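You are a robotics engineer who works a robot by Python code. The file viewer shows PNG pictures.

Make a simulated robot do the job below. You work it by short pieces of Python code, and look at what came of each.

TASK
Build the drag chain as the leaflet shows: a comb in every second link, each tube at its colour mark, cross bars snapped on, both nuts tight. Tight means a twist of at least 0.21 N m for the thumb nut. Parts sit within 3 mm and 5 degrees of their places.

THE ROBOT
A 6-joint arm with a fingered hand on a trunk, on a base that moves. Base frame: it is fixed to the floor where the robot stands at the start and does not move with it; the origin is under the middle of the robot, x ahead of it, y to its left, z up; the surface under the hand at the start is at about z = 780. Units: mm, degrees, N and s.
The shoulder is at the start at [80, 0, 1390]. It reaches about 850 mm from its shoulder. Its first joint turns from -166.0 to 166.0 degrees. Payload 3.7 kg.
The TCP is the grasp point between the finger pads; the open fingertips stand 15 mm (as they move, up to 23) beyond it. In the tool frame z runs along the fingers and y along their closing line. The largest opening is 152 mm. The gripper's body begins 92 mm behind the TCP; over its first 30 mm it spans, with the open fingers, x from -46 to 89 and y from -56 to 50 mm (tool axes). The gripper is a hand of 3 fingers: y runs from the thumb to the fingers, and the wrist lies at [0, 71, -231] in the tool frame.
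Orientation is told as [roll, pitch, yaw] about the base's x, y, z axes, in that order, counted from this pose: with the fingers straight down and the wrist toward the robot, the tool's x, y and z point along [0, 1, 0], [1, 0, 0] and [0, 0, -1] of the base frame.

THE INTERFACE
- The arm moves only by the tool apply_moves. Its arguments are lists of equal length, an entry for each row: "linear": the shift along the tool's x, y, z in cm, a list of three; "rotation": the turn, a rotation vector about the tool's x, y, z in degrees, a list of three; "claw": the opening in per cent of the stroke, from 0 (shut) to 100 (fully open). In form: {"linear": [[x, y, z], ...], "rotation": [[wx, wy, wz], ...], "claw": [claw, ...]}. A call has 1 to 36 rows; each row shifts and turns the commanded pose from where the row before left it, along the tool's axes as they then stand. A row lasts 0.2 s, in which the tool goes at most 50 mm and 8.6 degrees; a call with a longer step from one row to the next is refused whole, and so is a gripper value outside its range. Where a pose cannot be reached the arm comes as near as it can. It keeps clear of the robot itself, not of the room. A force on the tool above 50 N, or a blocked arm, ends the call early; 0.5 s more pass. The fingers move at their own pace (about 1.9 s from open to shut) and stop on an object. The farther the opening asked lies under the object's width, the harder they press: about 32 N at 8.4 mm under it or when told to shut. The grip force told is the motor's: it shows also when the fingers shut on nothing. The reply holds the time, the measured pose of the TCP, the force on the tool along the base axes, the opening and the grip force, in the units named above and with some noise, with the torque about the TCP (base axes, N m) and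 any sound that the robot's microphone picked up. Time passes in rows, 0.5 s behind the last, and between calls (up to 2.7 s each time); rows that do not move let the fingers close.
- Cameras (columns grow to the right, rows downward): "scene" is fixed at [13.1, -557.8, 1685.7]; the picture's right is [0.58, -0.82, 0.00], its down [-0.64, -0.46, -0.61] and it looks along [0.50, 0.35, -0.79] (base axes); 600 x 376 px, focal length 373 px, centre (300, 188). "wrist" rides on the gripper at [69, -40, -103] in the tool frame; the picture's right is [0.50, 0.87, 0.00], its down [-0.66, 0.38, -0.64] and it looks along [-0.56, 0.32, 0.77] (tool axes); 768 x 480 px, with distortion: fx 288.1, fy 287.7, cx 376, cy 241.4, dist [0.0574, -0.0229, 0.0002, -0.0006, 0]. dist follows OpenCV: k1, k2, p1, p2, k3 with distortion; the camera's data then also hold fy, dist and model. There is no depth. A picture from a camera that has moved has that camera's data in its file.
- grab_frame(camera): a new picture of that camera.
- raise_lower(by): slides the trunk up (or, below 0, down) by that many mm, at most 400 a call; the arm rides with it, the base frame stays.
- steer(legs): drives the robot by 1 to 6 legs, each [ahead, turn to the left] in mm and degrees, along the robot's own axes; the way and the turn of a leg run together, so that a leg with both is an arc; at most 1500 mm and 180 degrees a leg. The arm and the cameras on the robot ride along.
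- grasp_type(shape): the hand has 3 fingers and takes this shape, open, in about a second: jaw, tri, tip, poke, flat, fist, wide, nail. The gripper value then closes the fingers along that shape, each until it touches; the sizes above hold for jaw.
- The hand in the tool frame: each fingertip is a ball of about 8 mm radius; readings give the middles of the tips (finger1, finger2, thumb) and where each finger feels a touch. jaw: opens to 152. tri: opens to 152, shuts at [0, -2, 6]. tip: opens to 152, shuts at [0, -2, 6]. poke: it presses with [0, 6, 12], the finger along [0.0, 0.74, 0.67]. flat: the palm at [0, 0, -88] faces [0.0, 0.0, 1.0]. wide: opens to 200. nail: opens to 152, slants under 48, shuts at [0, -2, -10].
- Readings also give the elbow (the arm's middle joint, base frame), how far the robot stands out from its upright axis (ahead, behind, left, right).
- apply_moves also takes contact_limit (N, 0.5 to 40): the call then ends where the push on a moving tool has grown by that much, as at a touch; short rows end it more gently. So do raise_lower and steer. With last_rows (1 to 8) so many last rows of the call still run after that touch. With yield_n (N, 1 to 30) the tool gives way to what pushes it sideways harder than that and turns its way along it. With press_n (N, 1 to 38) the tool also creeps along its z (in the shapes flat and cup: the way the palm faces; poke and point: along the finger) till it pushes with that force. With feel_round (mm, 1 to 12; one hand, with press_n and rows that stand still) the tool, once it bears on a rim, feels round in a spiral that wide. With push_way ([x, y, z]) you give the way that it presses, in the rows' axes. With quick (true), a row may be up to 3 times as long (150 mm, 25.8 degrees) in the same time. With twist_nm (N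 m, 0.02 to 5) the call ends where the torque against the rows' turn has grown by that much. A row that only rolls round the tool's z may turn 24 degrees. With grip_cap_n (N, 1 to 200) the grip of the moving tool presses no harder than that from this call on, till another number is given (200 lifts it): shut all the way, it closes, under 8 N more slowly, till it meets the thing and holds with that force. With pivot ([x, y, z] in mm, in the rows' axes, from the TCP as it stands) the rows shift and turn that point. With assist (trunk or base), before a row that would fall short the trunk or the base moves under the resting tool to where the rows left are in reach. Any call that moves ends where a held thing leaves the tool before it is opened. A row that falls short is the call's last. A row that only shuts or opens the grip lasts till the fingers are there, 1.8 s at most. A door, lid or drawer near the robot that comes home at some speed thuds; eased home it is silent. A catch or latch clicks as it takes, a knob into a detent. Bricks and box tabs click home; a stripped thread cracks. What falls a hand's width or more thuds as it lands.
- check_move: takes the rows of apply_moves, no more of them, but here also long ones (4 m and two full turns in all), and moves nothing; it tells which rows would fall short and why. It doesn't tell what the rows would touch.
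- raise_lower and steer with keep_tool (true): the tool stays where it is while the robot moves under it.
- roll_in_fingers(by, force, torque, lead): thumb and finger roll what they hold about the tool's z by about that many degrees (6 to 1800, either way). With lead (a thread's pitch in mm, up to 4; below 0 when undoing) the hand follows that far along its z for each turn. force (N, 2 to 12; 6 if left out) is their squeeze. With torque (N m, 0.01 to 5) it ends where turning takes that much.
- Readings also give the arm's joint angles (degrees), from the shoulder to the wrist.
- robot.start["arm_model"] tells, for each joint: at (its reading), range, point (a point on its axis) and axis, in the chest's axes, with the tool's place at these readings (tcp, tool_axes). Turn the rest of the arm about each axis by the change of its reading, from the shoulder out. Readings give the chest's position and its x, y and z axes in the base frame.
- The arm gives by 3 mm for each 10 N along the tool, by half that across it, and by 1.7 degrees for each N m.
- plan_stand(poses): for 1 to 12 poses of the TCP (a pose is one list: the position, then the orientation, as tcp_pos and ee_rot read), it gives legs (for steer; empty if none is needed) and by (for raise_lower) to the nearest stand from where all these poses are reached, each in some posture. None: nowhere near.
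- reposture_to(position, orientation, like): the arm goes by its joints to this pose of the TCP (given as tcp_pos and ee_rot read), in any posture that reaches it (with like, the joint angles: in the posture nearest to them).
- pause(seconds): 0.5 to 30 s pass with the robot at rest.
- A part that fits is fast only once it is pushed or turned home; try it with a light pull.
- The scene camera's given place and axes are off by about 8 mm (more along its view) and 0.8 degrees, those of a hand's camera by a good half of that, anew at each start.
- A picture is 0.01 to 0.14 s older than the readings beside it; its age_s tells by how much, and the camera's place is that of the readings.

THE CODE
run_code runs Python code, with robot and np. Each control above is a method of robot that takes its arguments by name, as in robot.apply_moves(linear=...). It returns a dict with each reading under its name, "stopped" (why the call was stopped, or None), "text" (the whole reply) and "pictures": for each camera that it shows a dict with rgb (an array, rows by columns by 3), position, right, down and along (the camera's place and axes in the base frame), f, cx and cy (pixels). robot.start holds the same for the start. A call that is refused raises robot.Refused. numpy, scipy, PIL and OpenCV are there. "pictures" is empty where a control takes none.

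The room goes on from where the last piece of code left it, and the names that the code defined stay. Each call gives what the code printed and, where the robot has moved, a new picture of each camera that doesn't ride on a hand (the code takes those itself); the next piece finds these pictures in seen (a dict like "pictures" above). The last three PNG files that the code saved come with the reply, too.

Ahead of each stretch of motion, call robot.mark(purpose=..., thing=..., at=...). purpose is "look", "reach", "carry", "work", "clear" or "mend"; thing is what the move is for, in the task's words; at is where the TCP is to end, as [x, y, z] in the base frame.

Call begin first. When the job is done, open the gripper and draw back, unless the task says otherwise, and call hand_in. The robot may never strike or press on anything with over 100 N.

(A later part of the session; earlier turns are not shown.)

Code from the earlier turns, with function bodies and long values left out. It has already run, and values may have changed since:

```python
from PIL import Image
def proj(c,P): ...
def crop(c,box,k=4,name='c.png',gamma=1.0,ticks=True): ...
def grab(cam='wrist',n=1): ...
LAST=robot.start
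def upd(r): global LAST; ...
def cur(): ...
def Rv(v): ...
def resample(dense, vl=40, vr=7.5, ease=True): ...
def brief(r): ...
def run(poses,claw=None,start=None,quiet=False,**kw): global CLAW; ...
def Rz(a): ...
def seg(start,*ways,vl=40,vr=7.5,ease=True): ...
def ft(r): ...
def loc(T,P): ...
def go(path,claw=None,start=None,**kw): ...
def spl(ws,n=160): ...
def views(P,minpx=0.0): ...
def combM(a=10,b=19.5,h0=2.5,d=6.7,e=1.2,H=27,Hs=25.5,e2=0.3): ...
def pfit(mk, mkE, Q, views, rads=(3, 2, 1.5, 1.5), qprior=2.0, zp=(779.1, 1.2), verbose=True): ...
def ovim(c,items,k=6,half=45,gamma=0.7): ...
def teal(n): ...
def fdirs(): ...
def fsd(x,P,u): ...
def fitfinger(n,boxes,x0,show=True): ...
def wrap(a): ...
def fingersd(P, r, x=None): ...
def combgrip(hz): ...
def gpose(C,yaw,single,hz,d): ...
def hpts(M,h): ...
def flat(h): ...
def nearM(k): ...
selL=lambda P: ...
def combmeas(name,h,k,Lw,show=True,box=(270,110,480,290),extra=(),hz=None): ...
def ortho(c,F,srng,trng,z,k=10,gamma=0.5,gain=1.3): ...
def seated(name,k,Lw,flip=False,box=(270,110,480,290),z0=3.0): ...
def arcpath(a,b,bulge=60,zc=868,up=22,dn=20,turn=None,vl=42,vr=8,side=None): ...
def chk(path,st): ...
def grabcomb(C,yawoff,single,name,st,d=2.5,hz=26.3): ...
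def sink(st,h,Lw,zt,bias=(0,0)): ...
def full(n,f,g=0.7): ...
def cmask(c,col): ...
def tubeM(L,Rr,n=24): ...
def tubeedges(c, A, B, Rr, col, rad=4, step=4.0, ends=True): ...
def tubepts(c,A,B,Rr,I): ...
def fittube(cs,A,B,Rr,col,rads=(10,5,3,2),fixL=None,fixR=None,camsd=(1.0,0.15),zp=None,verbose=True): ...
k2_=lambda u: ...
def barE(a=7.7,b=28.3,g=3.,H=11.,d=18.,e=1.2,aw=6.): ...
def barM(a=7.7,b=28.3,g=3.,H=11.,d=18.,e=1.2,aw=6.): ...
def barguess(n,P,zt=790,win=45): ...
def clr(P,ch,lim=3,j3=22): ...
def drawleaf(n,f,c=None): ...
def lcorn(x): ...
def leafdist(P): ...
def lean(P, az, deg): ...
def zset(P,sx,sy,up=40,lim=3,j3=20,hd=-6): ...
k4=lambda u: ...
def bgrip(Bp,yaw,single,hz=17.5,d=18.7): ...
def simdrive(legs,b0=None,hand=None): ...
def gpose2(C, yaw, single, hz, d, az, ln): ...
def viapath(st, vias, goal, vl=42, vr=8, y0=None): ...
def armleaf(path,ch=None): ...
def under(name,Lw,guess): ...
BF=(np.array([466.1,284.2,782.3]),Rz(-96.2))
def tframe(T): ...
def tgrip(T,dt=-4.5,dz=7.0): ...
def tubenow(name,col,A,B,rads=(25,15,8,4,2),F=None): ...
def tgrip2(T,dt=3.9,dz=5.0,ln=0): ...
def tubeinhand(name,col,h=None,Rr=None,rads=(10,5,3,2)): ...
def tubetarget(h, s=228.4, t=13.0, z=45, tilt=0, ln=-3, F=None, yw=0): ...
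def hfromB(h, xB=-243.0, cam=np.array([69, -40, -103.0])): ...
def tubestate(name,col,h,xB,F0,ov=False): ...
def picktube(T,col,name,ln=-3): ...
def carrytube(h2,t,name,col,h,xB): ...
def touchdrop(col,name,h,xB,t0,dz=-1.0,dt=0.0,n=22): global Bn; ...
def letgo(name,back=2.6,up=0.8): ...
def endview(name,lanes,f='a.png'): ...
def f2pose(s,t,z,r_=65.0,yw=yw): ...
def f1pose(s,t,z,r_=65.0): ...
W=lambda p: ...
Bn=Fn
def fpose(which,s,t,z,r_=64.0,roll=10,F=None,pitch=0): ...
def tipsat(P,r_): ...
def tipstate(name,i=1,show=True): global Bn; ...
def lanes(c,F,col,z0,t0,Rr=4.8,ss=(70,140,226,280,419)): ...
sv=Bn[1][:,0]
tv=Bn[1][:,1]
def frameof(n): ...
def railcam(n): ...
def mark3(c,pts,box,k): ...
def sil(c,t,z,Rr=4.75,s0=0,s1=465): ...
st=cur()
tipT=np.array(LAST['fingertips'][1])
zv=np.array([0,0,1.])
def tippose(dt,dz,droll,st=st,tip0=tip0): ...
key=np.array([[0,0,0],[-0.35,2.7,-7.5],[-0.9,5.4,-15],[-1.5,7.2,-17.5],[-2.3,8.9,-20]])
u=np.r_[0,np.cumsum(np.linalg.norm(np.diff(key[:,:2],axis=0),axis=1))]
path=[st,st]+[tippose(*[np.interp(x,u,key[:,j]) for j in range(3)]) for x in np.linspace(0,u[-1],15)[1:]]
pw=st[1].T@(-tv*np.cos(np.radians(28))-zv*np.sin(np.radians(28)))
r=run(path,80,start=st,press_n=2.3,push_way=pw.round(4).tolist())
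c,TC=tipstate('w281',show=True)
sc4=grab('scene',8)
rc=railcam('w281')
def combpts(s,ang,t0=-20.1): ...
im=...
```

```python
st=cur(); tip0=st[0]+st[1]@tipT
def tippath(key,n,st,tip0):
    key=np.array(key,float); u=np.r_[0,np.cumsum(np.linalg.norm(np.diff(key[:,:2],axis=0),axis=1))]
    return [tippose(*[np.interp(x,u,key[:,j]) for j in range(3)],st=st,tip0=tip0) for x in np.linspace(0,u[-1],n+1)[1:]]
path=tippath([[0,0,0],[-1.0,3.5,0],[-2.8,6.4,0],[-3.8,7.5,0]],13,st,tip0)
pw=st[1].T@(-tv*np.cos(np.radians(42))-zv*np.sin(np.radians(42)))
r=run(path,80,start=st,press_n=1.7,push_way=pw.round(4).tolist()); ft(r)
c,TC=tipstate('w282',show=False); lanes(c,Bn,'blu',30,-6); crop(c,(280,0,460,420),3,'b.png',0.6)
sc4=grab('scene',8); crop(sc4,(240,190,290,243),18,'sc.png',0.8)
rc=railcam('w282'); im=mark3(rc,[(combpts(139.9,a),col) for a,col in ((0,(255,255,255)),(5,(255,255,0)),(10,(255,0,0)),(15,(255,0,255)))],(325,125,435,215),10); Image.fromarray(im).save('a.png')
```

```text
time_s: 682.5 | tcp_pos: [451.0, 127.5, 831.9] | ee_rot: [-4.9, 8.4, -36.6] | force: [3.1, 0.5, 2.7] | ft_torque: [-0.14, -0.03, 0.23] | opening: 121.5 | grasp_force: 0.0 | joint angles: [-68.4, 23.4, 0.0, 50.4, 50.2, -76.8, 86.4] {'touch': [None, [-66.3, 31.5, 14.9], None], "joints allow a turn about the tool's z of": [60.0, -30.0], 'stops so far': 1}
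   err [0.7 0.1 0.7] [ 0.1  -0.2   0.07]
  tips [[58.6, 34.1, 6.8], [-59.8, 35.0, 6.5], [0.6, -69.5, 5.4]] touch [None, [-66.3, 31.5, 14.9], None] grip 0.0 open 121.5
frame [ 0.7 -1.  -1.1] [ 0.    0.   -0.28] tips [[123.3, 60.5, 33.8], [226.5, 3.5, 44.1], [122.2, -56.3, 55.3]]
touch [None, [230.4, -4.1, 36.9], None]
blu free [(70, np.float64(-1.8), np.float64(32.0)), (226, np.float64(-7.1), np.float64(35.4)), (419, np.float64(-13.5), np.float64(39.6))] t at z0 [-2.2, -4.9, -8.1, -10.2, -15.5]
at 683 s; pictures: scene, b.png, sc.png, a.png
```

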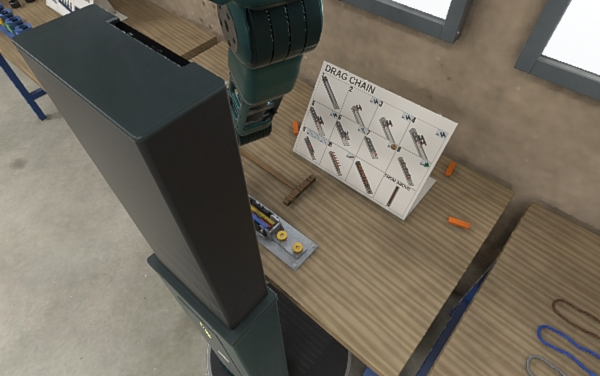

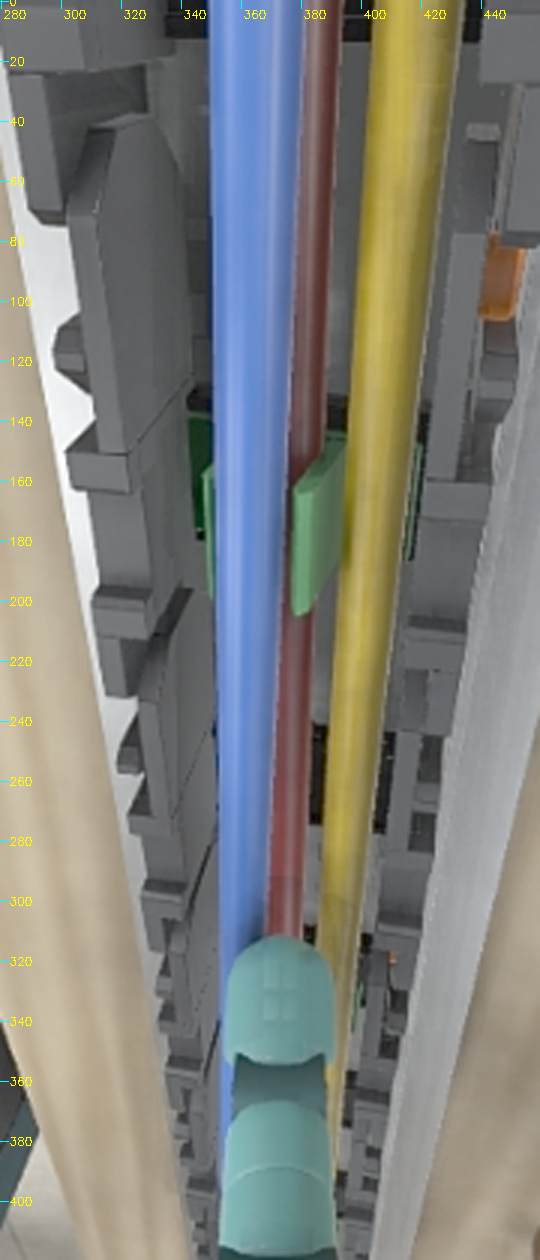

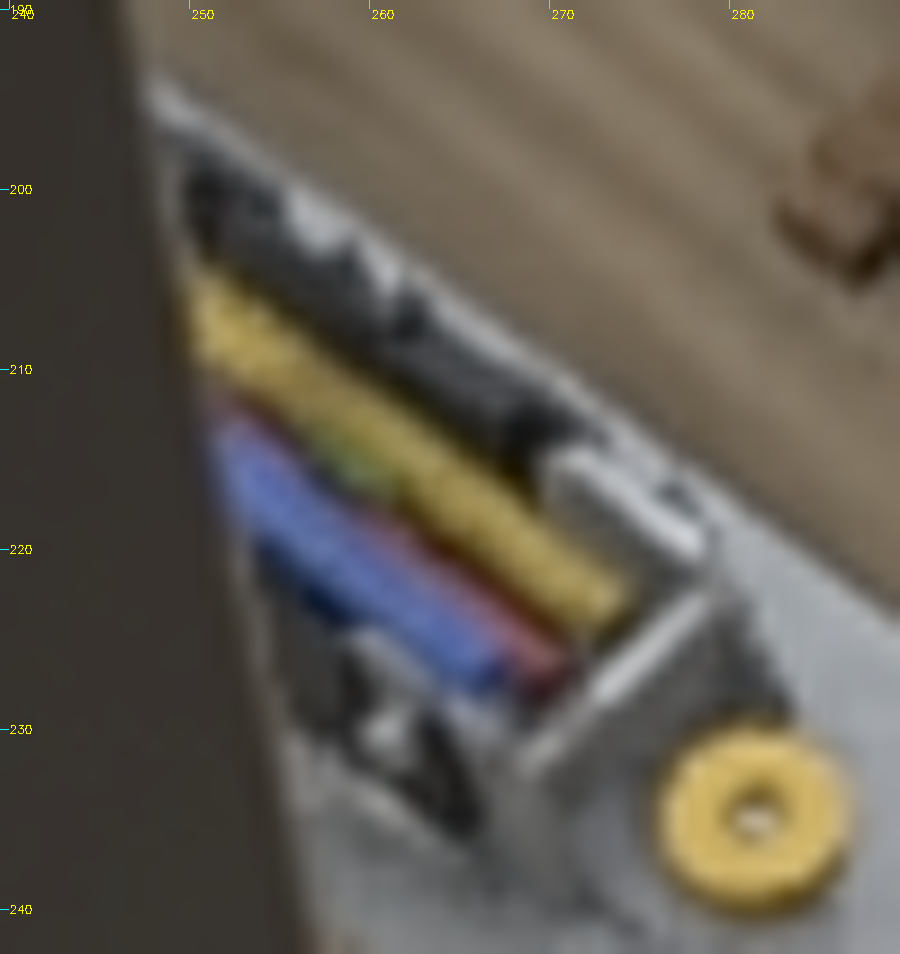

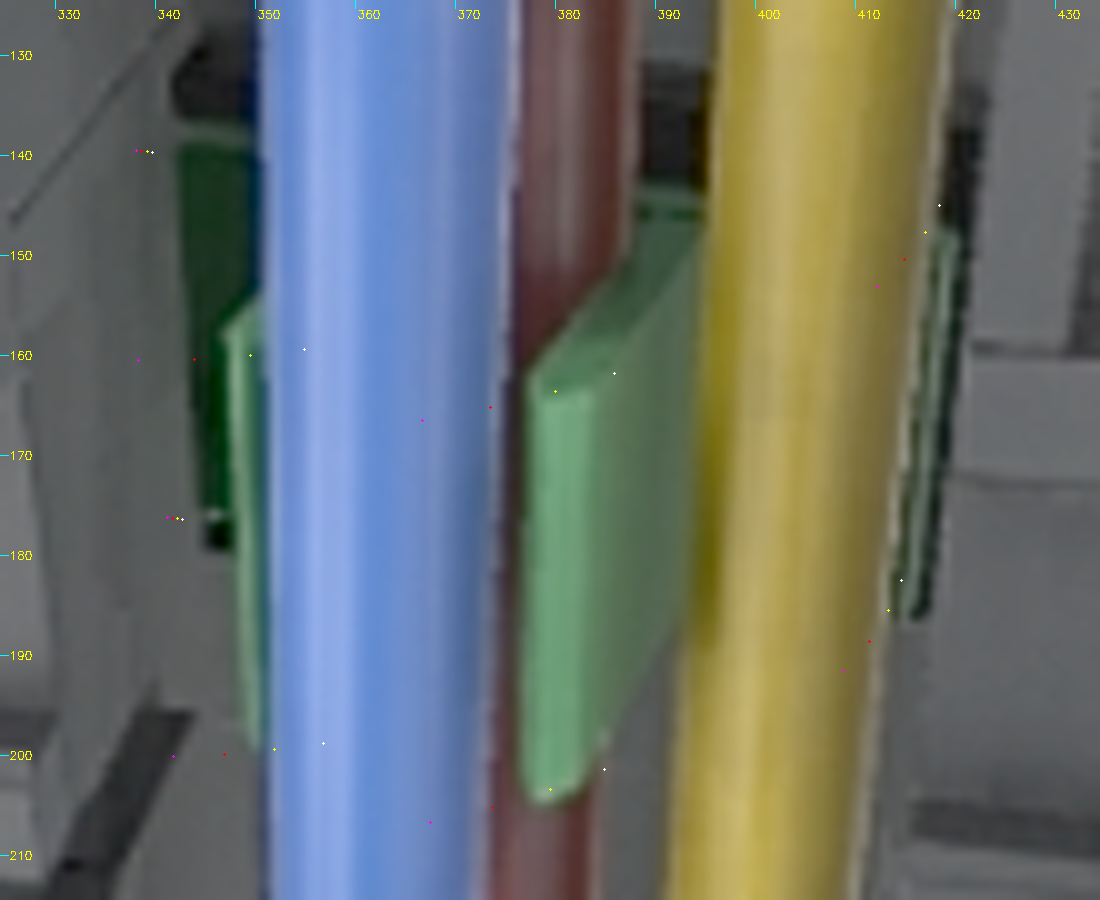

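```python
st=cur(); tip0=st[0]+st[1]@tipT
path=tippath([[0,0,0],[-2.0,2.6,0],[-4.6,4.5,0],[-6.8,5.3,0]],14,st,tip0)
pw=st[1].T@(-tv*np.cos(np.radians(58))-zv*np.sin(np.radians(58)))
r=run(path,80,start=st,press_n=1.8,push_way=pw.round(4).tolist()); ft(r)
c,TC=tipstate('w283',show=False); lanes(c,Bn,'blu',33,-9); crop(c,(280,0,460,420),3,'b.png',0.6)
sc4=grab('scene',8); crop(sc4,(240,190,290,243),18,'sc.png',0.8)
rc=railcam('w283'); im=mark3(rc,[(combpts(139.9,a),col) for a,col in ((0,(255,255,255)),(5,(255,255,0)),(10,(255,0,0)),(15,(255,0,255)))],(335,120,445,210),10); Image.fromarray(im).save('a.png')
```

```text
time_s: 685.6 | tcp_pos: [442.2, 129.2, 834.0] | ee_rot: [-4.9, 8.5, -36.8] | force: [0.1, -0.3, -0.1] | ft_torque: [0.02, 0.02, 0.01] | opening: 122.0 | grasp_force: 0.0 | joint angles: [-69.5, 22.2, 0.0, 52.7, 50.4, -76.4, 88.2] {"joints allow a turn about the tool's z of": [60.0, -30.0], 'stops so far': 1}
   err [-2.   1.  -3.2] [ 0.06  0.08 -0.2 ]
  tips [[58.6, 34.1, 6.8], [-59.8, 35.0, 6.5], [0.6, -69.5, 5.4]] touch None grip 0.0 open 122.0
frame [-0.7 -2.5  0.1] [0.   0.   0.23] tips [[124.3, 52.4, 35.0], [226.8, -6.0, 45.3], [121.7, -64.3, 56.6]]
blu free [(70, np.float64(-9.0), np.float64(33.0)), (226, np.float64(-9.0), np.float64(33.0)), (419, np.float64(-9.0), np.float64(33.0))] t at z0 [-9.0, -9.0, -9.0, -9.0, -9.0]
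at 686 s; pictures: scene, b.png, sc.png, a.png
```

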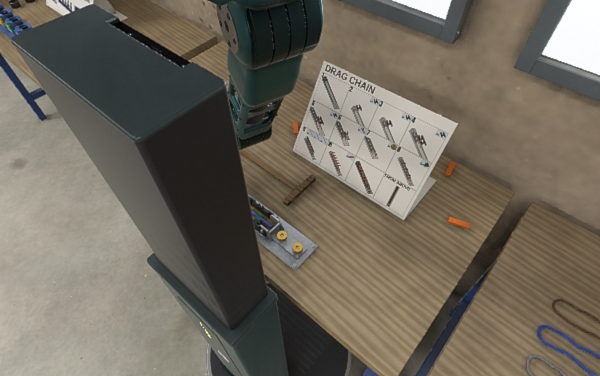

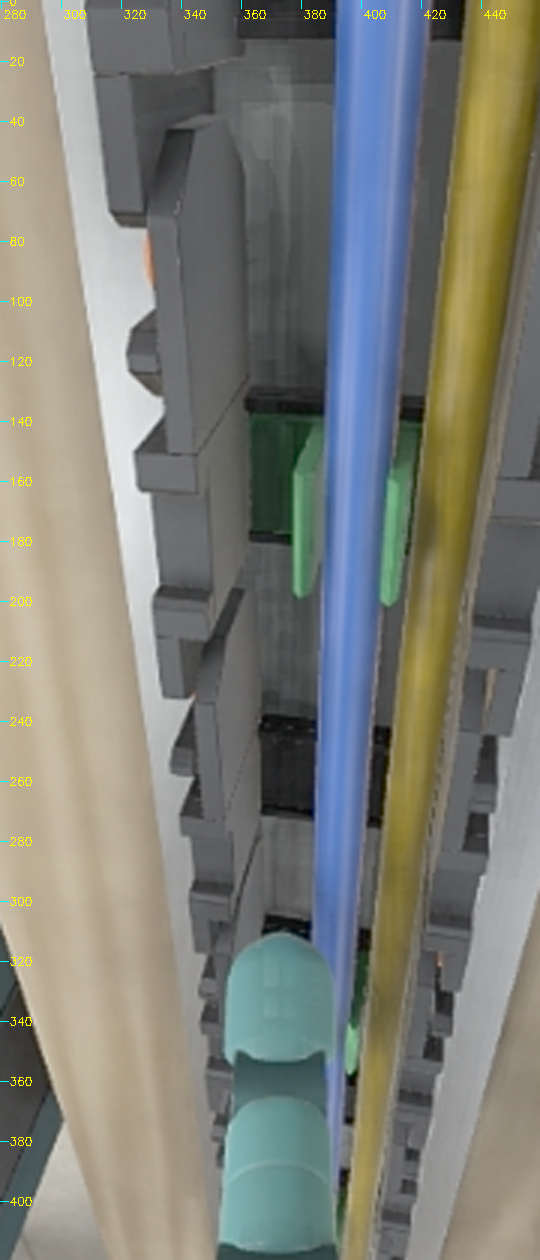

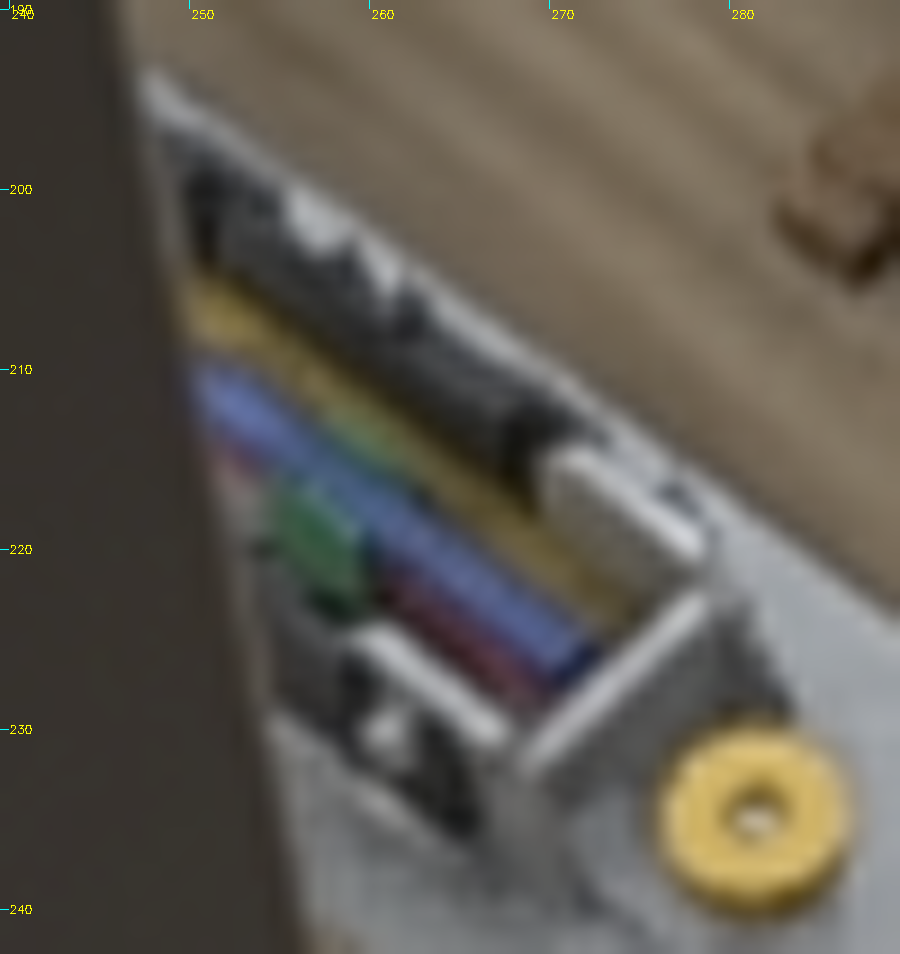

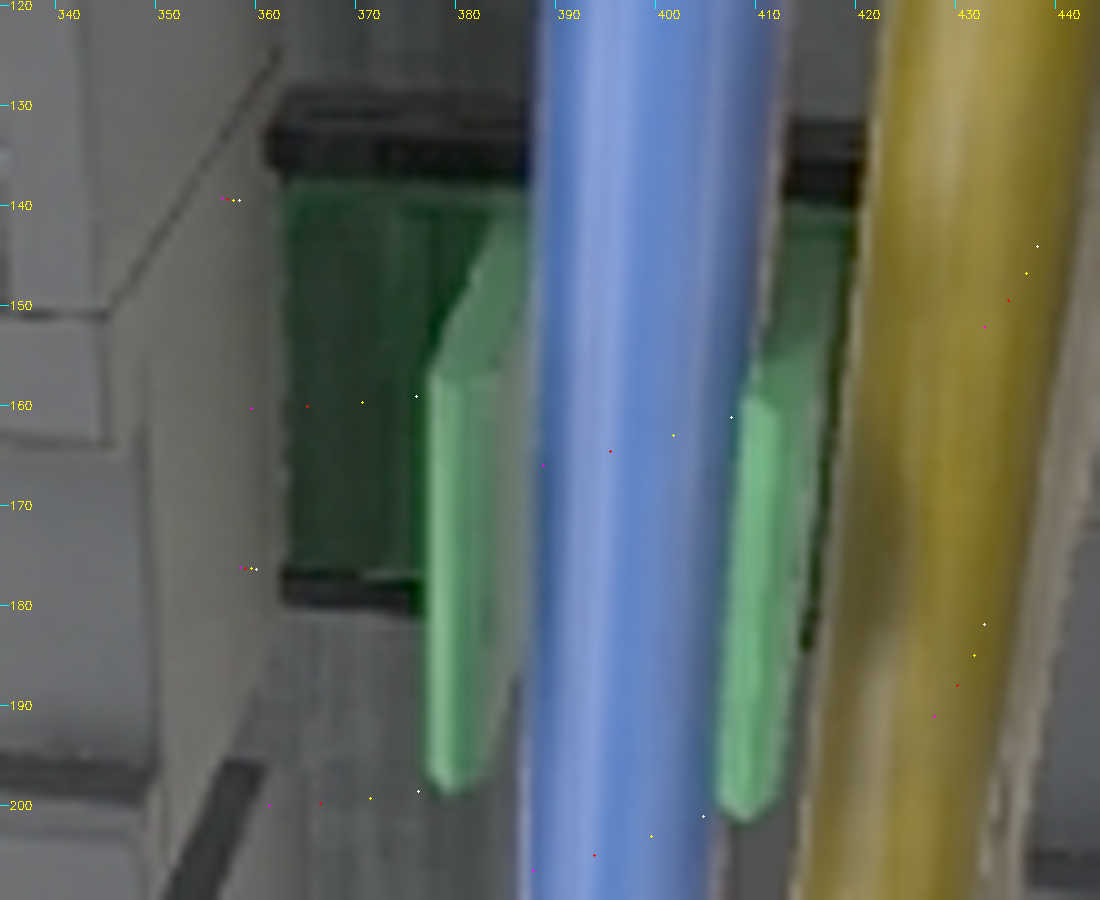

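```python
Bn=(BF[0]+BF[1]@[0.2,-0.4,0],BF[1]@Rz(0.05))
st=cur()
Hv=fpose(2,226,11.3,40,r_=68.9,roll=10); mid=fpose(2,226,4,46,r_=68.9,roll=1)
path=resample(spl([st,mid,Hv]),14,5); r=go(path,80,start=st)
st=cur(); tipT=np.array([-59.7,34.5,6.4]); m=loc(Bn,st[0]+st[1]@tipT)[0]; print(m)
D=m[2]-24.0; zs=[3,6,8,9.5]+list(np.arange(10.5,D+0.1,0.9))
path=[(st[0]-np.array([0,0,z])+tv*(11.9-m[1])*min(1,z/6),st[1]) for z in zs]
r=run(path,80,start=st,contact_limit=2.5); ft(r)
c,TC=tipstate('w284',show=False); lanes(c,Bn,'blu',20.9,0); lanes(c,Bn,'yel',11.3,13.8); crop(c,(280,130,460,400),4,'b.png',0.6)
Image.fromarray(np.hstack([ortho(c,Bn,(s-20,s+20),(-30,30),26,k=12) for s in (140,280)])).save('a.png')
```

```text
time_s: 687.1 | tcp_pos: [458.5, 126.7, 828.6] | ee_rot: [4.9, -8.7, -36.4] | force: [-0.3, -0.2, -0.1] | ft_torque: [-0.01, 0.03, 0.01] | opening: 122.0 | grasp_force: 0.0 | joint angles: [-78.2, 17.2, 0.0, 64.1, 30.3, -69.4, 98.2] {"joints allow a turn about the tool's z of": [50.0, -60.0], 'stops so far': 1}
   err [-0.5 -0.1  0.1] [-0.14  0.04  0.11]
[226.17309249  10.98609359  40.17454225]
time_s: 689.8 | tcp_pos: [459.8, 125.7, 815.3] | ee_rot: [4.7, -8.7, -36.3] | force: [-0.1, -0.5, 0.7] | ft_torque: [-0.04, 0.02, 0.02] | opening: 122.0 | grasp_force: 0.0 | joint angles: [-78.1, 18.4, 0.0, 59.4, 31.1, -66.6, 96.2] {'stopped': "stopped in row 11: the force on the tool changed by as much as was asked; the commanded pose now lies on the row's line, as far along as the tool got", 'touch': [None, [-63.5, 34.4, 13.7], None], "joints allow a turn about the tool's z of": [50.0, -50.0], 'stops so far': 1, 'stopped in row 11': "the force on the tool changed by as much as was asked; the commanded pose now lies on the row's line, as far along as the tool got"}
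   err [ 0.4 -0.9  2.6] [-0.16  0.12  0.07]
  tips [[58.6, 34.1, 6.8], [-59.8, 35.0, 6.5], [0.6, -69.5, 5.4]] touch [None, [-63.5, 34.4, 13.7], None] grip 0.0 open 122.0
frame [ 0.7 -0.9 -0.9] [0.   0.   0.03] tips [[124.0, 70.6, 36.2], [227.2, 13.2, 27.0], [122.8, -46.7, 17.2]]
touch [None, [230.1, 12.1, 19.5], None]
blu free [(70, np.float64(0.4), np.float64(24.1)), (226, np.float64(0.0), np.float64(25.2)), (419, np.float64(-0.4), np.float64(26.5))] t at z0 [0.6, 0.4, 0.2, 0.1, -0.2]
yel free [(70, np.float64(17.7), np.float64(-11.2)), (226, np.float64(18.3), np.float64(-16.7)), (419, np.float64(19.0), np.float64(-23.5))] t at z0 [14.1, 14.0, 13.9, 13.8, 13.6]
at 690 s; pictures: scene, b.png, a.png
```

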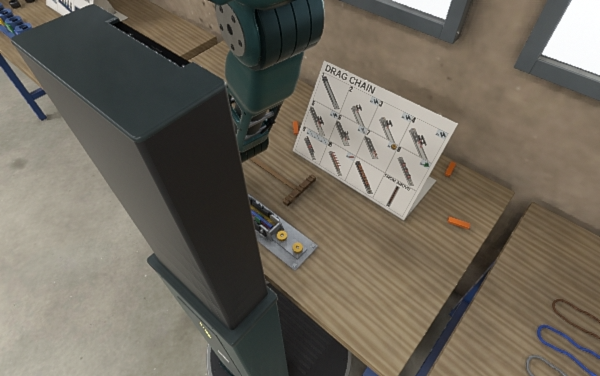

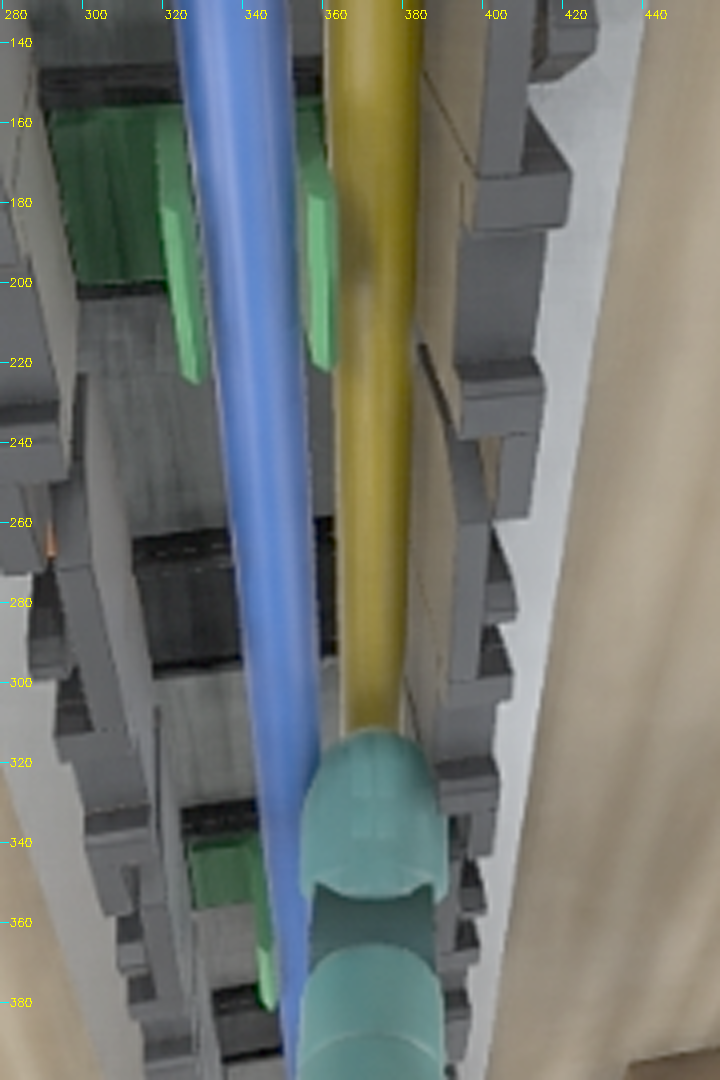

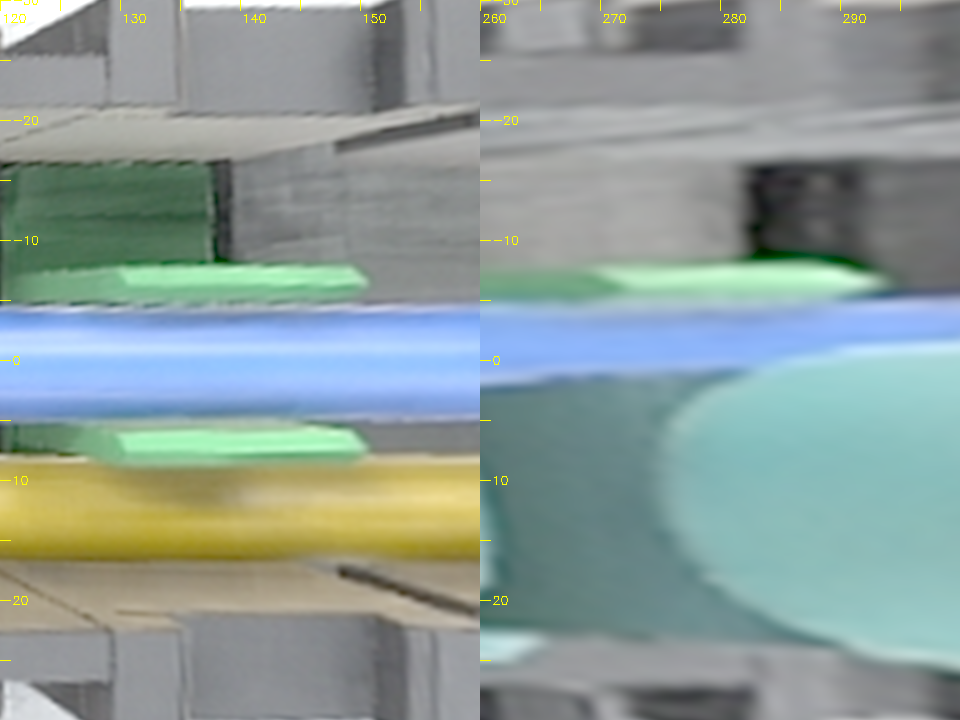

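```python
st=cur()
path=[(st[0]-tv*0.6*i,st[1]) for i in range(1,5)]+[(st[0]-tv*2.4,st[1])]*3
r=run(path,80,start=st); ft(r)
c,TC=tipstate('w285',show=False); lanes(c,Bn,'blu',20.9,0)
def rollpath(e=0.8,rho0=10,rho1=2,L=8.4,lam0=1.4,Rt=4.7,flat=3.7):
    out=[]; ca=np.radians(27)
    for ph in np.arange(0,231,2.0):
        a=np.radians(ph)*Rt
        if a<=flat: C=np.array([0,a]); be=0.
        elif a<=flat+Rt*ca: be=(a-flat)/Rt; C=np.array([-Rt,flat])+Rt*np.array([np.cos(be),np.sin(be)])
        elif a<=flat+Rt*ca+3.0: be=ca; d=a-flat-Rt*ca; C=np.array([-Rt,flat])+d*np.array([-np.sin(ca),np.cos(ca)])+Rt*np.array([np.cos(be),np.sin(be)])
        else: be=ca+(a-flat-Rt*ca-3.0)/Rt; C=np.array([-Rt,flat])+3.0*np.array([-np.sin(ca),np.cos(ca)])+Rt*np.array([np.cos(be),np.sin(be)])
        rho=np.radians(rho0+(rho1-rho0)*min(1,ph/50)); n=np.array([np.cos(rho),np.sin(rho)]); u=np.array([np.sin(rho),-np.cos(rho)])
        lam=lam0+Rt*(np.radians(ph)-(rho-np.radians(rho0)))
        if lam<=L: al=rho; M=C+(Rt+6.5)*n-lam*u
        elif lam<=L+Rt*np.pi/2: al=rho+(lam-L)/Rt; M=C+Rt*np.array([np.cos(al),np.sin(al)])+6.5*n-L*u
        else: al=rho+np.pi/2; M=C-Rt*u-(lam-L-Rt*np.pi/2)*n+6.5*n-L*u
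        g=(al+be)/2; M=M-e*min(1,ph/20)*np.array([np.cos(g),np.sin(g)])
        out.append([ph,*M,np.degrees(rho)-rho0,*C,np.degrees(al),np.degrees(be)])
    o=np.array(out); o[:,1:3]-=o[0,1:3]; return o
RP=rollpath(); print(RP[::8].round(1))
```

```text
time_s: 691.2 | tcp_pos: [457.7, 125.9, 815.5] | ee_rot: [4.8, -8.7, -36.2] | force: [0.2, 0.5, 0.1] | ft_torque: [-0.07, 0.04, 0.07] | opening: 121.5 | grasp_force: 0.1 | joint angles: [-78.2, 17.9, 0.0, 60.1, 31.1, -66.7, 96.4] {'mean force': [0.8, -0.34, 0.52], 'touch': [None, [-63.3, 30.4, 10.4], None], "joints allow a turn about the tool's z of": [50.0, -60.0], 'stops so far': 1}
   err [ 0.3 -0.1  0.2] [ 0.08 -0.06  0.12]
  tips [[58.6, 34.1, 6.8], [-58.8, 33.8, 6.0], [0.6, -69.5, 5.4]] touch [None, [-63.3, 30.4, 10.4], None] grip 0.1 open 121.5
frame [ 0.2  0.1 -0.7] [ 0.    0.   -0.12] tips [[124.7, 68.4, 36.0], [226.7, 10.9, 27.1], [124.1, -48.8, 17.0]]
touch [None, [229.0, 6.6, 21.9], None]
blu free [(70, np.float64(-0.8), np.float64(23.4)), (226, np.float64(-0.8), np.float64(24.2)), (419, np.float64(-0.9), np.float64(25.1))] t at z0 [-0.6, -0.6, -0.6, -0.6, -0.6]
[[  0.    0.    0.    0.    0.    0.   10.    0. ]
 [ 16.   -0.7   2.3  -2.6   0.    1.3   7.4   0. ]
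 [ 32.   -0.8   4.6  -5.1   0.    2.6   4.9   0. ]
 [ 48.   -0.6   7.   -7.7  -0.    3.9   2.3   2.9]
 [ 64.   -0.9   9.4  -8.   -0.3   5.2   2.   18.9]
 [ 80.   -1.5  11.9  -8.   -0.8   6.4   4.7  27. ]
 [ 96.   -2.3  14.2  -8.   -1.4   7.6  20.7  27. ]
 [112.   -3.5  16.4  -8.   -2.    8.7  36.7  30.3]
 [128.   -5.1  18.2  -8.   -2.8   9.8  52.7  46.3]
 [144.   -7.1  19.5  -8.   -3.9  10.5  68.7  62.3]
 [160.   -9.4  20.2  -8.   -5.1  11.   84.7  78.3]
 [176.  -11.8  20.2  -8.   -6.4  11.1  92.   94.3]
 [192.  -14.3  19.9  -8.   -7.7  10.8  92.  110.3]
 [208.  -16.7  19.3  -8.   -8.8  10.2  92.  126.3]
 [224.  -18.8  18.4  -8.   -9.8   9.2  92.  142.3]]
at 691 s; pictures: scene
```

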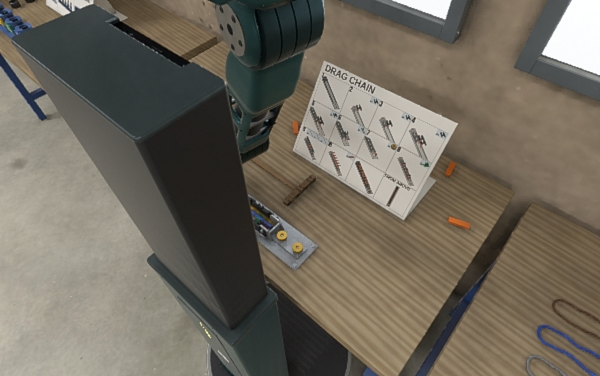

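```python
RP0=rollpath(e=0.0); g=np.radians((RP0[:,6]+RP0[:,7])/2); ee=(1.3+1.6*np.sin(g)**2)*np.minimum(1,RP0[:,0]/10)
RP=RP0.copy(); RP[:,1]-=ee*np.cos(g); RP[:,2]-=ee*np.sin(g)
stR=cur(); tipR=stR[0]+stR[1]@tipT; M0=loc(Bn,TC[0]+TC[1]@tipT)[0]; print(M0)
at=lambda ph:tippose(*[np.interp(ph,RP[:,0],RP[:,j]) for j in (1,2,3)],st=stR,tip0=tipR)
path=[at(ph) for ph in np.arange(4,107,6.0)]; last=path[-1]
r=run(path+[last]*2,80,start=stR); ft(r)
c,TC=tipstate('w286',show=False); print('moved',(loc(Bn,TC[0]+TC[1]@tipT)[0]-M0).round(1),'plan',[round(float(np.interp(106,RP[:,0],RP[:,j])),1) for j in (1,2)])
lanes(c,Bn,'blu',29,-4); crop(c,(280,0,460,420),3,'b.png',0.6)
sc4=grab('scene',8); crop(sc4,(240,190,290,243),18,'sc.png',0.8)
rc=railcam('w286'); u0=proj(rc,[140,0,20]).round().astype(int); im=mark3(rc,[(combpts(139.9,a,-19.5),col) for a,col in ((0,(255,255,255)),(5,(255,255,0)),(10,(255,0,0)))],(u0[0]-55,u0[1]-45,u0[0]+55,u0[1]+45),10); Image.fromarray(im).save('a.png')
```

```text
[227.85536779  11.14079206  26.78146339]
time_s: 695.3 | tcp_pos: [455.4, 125.8, 830.6] | ee_rot: [0.8, -1.7, -35.8] | force: [0.5, -0.1, -0.6] | ft_torque: [-0.01, -0.02, -0.01] | opening: 121.5 | grasp_force: 0.0 | joint angles: [-74.1, 18.8, 0.0, 60.9, 38.8, -72.8, 93.7] {'mean force': [0.04, -0.37, 0.21], "joints allow a turn about the tool's z of": [60.0, -60.0], 'stops so far': 1}
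   err [ 0.6 -0.4 -0.3] [0.02 0.05 0.04]
  tips [[58.6, 34.1, 6.8], [-59.3, 34.5, 6.3], [0.6, -69.5, 5.4]] touch None grip 0.0 open 121.5
frame [-0.7 -0.9  0.6] [0.   0.   0.17] tips [[125.1, 65.7, 42.4], [227.6, 7.5, 41.2], [123.9, -53.0, 39.8]]
moved [ 0.1 -3.8 14.3] plan [-3.8, 15.2]
blu free [(70, np.float64(1.5), np.float64(22.6)), (226, np.float64(0.6), np.float64(22.4)), (419, np.float64(-0.6), np.float64(22.1))] t at z0 [1.6, 1.2, 0.7, 0.4, -0.4]
at 695 s; pictures: scene, b.png, sc.png, a.png
```

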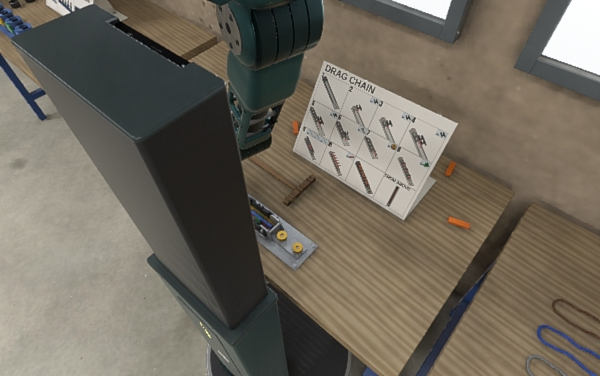

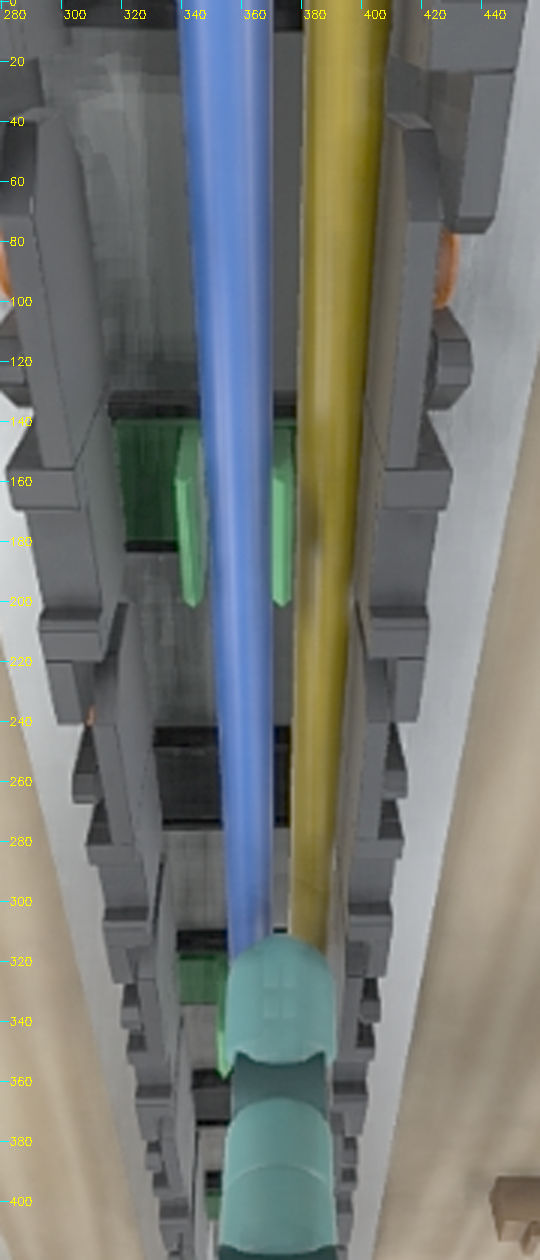

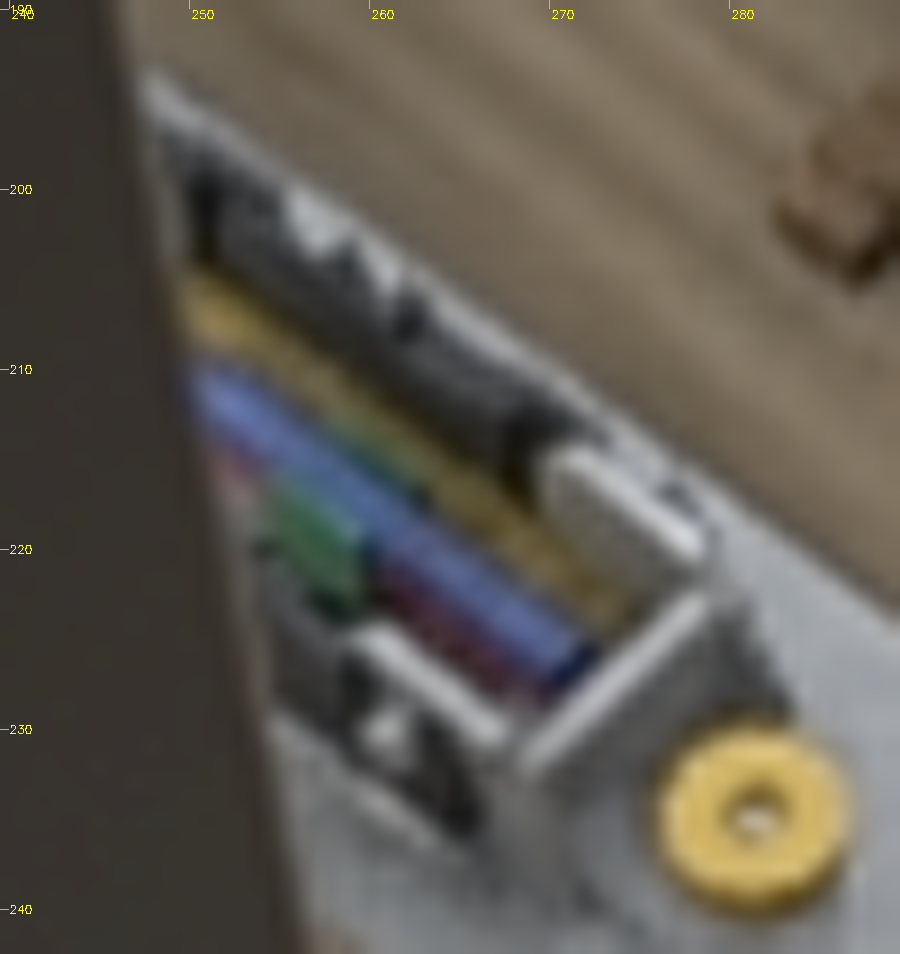

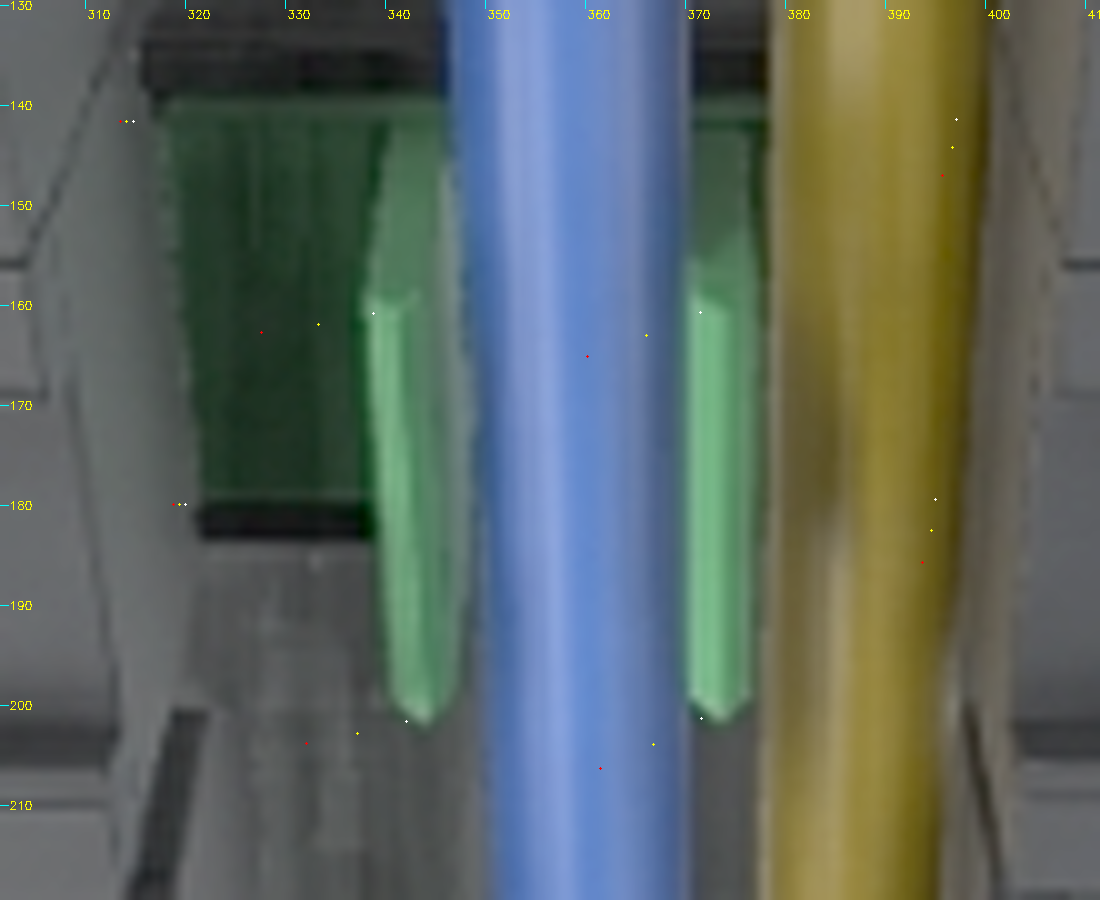

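```python
def setbehind(name):
    global Bn
    Bn=(BF[0]+BF[1]@[0.2,-0.4,0],BF[1]@Rz(0.05))
    st=cur(); Hv=fpose(2,226,11.3,38,r_=68.9,roll=10)
    r=go(seg(st,Hv,vl=6,vr=4),80,start=st)
    st=cur(); m=loc(Bn,st[0]+st[1]@tipT)[0]; print(m)
    D=m[2]-24.0; zs=[3,5.5,7.5]+list(np.arange(8.5,D+0.1,0.9))
    r=run([(st[0]-np.array([0,0,z])+tv*(11.9-m[1])*min(1,z/5),st[1]) for z in zs],80,start=st,contact_limit=2.5); ft(r)
    st=cur(); m=loc(Bn,st[0]+st[1]@tipT)[0]; print(m); d=m[1]-9.4
    r=run([(st[0]-tv*d*f,st[1]) for f in (0.25,0.5,0.75,1,1,1)],80,start=st); ft(r)
    return tipstate(name,show=False)
c,TC=setbehind('w287'); lanes(c,Bn,'blu',20.9,0)
```

```text
time_s: 696.4 | tcp_pos: [458.2, 126.0, 825.8] | ee_rot: [5.4, -8.2, -36.8] | force: [-0.5, -0.1, -0.2] | ft_torque: [0.01, 0.01, -0.04] | opening: 121.5 | grasp_force: 0.1 | joint angles: [-78.2, 16.9, 0.0, 64.1, 30.7, -68.6, 97.9] {"joints allow a turn about the tool's z of": [50.0, -70.0], 'stops so far': 1}
   err [-0.8 -0.8 -0.7] [ 0.56  0.15 -0.22]
[226.82971322  10.34940879  36.55341692]
time_s: 698.3 | tcp_pos: [459.5, 127.4, 816.0] | ee_rot: [5.4, -8.5, -36.7] | force: [-0.5, 1.3, 2.7] | ft_torque: [-0.13, 0.03, -0.06] | opening: 121.5 | grasp_force: 0.0 | joint angles: [-78.0, 18.0, 0.0, 60.0, 31.2, -66.2, 96.3] {'touch': [None, [-63.3, 36.0, 13.7], None], "joints allow a turn about the tool's z of": [50.0, -50.0], 'stops so far': 1}
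   err [-0.2  1.6  2.3] [-0.18 -0.24  0.1 ]
  tips [[58.6, 34.1, 6.8], [-59.3, 34.5, 6.3], [0.6, -69.5, 5.4]] touch [None, [-63.3, 36.0, 13.7], None] grip 0.0 open 121.5
[225.31513879  11.64308289  26.9412601 ]
time_s: 699.7 | tcp_pos: [459.3, 127.6, 815.5] | ee_rot: [5.0, -8.8, -36.5] | force: [1.5, 0.1, 2.3] | ft_torque: [-0.19, 0.03, 0.09] | opening: 122.3 | grasp_force: 0.0 | joint angles: [-78.4, 18.3, 0.0, 59.5, 30.9, -66.2, 96.6] {'mean force': [0.79, 0.33, 3.57], 'touch': [None, [-64.8, 34.3, 12.6], None], "joints allow a turn about the tool's z of": [50.0, -50.0], 'stops so far': 1}
   err [ 2.  -0.  -0.5] [-0.5  -0.01  0.14]
  tips [[58.6, 34.1, 6.8], [-59.3, 34.5, 6.3], [0.6, -69.5, 5.4]] touch [None, [-64.8, 34.3, 12.6], None] grip 0.0 open 122.3
frame [-0.9 -0.7  0. ] [0.   0.   0.15] tips [[123.8, 69.8, 36.2], [226.0, 11.9, 26.6], [122.1, -47.3, 16.8]]
touch [None, [230.7, 10.1, 19.9], None]
blu free [(70, np.float64(0.6), np.float64(23.6)), (226, np.float64(-0.1), np.float64(23.7)), (419, np.float64(-1.1), np.float64(23.9))] t at z0 [0.8, 0.4, 0.0, -0.3, -0.9]
at 700 s; pictures: scene
```

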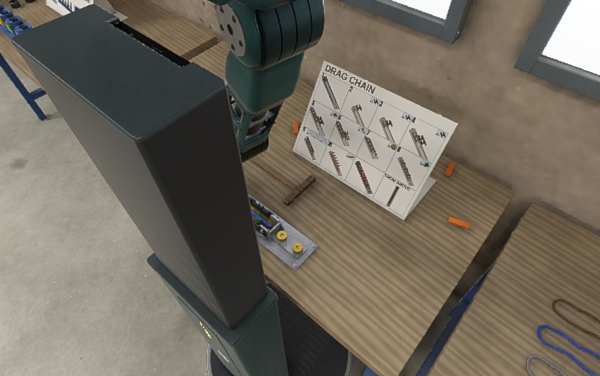

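```python
st=cur(); tip0=st[0]+st[1]@tipT
pre=[tippose(-0.25*i,0.7*i,0,st=st,tip0=tip0) for i in (1,2,3,3,3)]
key=np.array([[0,0,0],[-0.35,2.7,-7.5],[-0.9,5.4,-15],[-1.5,7.2,-17.5],[-2.3,8.9,-20]])+[-0.75,2.1,0]
path=pre+tippath(key,14,st,tip0)
pw=st[1].T@(-tv*np.cos(np.radians(28))-zv*np.sin(np.radians(28)))
r=run(path,80,start=st,press_n=2.4,push_way=pw.round(4).tolist()); ft(r)
def rollview(name,z0,t0):
    c,TC=tipstate(name,show=False); print('M',loc(Bn,TC[0]+TC[1]@tipT).round(1),'by arm',loc((BF[0]+BF[1]@[0.2,-0.4,0],BF[1]),TC[0]+TC[1]@tipT).round(1))
    lanes(c,Bn,'blu',z0,t0); crop(c,(280,0,460,420),3,'b.png',0.6)
    sc4=grab('scene',8); crop(sc4,(240,190,290,243),18,'sc.png',0.8)
    rc=railcam(name); u0=proj(rc,[140,0,20]).round().astype(int); im=mark3(rc,[(combpts(139.9,a,-19.5),col) for a,col in ((0,(255,255,255)),(5,(255,255,0)),(10,(255,0,0)))],(u0[0]-55,u0[1]-45,u0[0]+55,u0[1]+45),10); Image.fromarray(im).save('a.png')
    return c,TC
c,TC=rollview('w288',26,-4)
```

```text
time_s: 707.4 | tcp_pos: [453.5, 127.7, 823.7] | ee_rot: [-4.8, 8.7, -36.5] | force: [1.2, 0.5, 0.3] | ft_torque: [-0.04, -0.04, 0.12] | opening: 122.3 | grasp_force: 0.0 | joint angles: [-67.9, 24.5, 0.0, 46.5, 51.0, -75.3, 83.7] {'touch': [None, [-64.0, 33.5, 15.7], None], "joints allow a turn about the tool's z of": [70.0, -20.0], 'stops so far': 1}
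   err [-4.9  0.  -2.9] [ 0.29  0.   -0.06]
  tips [[58.6, 34.1, 6.8], [-59.3, 34.5, 6.3], [0.6, -69.5, 5.4]] touch [None, [-64.0, 33.5, 15.7], None] grip 0.0 open 122.3
frame [-0.2 -1.5 -0.1] [ 0.    0.   -0.09] tips [[123.7, 62.9, 25.2], [226.2, 5.6, 35.4], [122.5, -53.7, 47.1]]
touch [None, [229.8, 0.8, 26.7], None]
M [[226.6   5.3  35.3]] by arm [[226.2   3.9  35.2]]
blu free [(70, np.float64(-2.4), np.float64(23.3)), (226, np.float64(-6.1), np.float64(28.8)), (419, np.float64(-10.6), np.float64(35.6))] t at z0 [-1.8, -4.0, -6.7, -8.5, -12.9]
at 707 s; pictures: scene, b.png, sc.png, a.png
```

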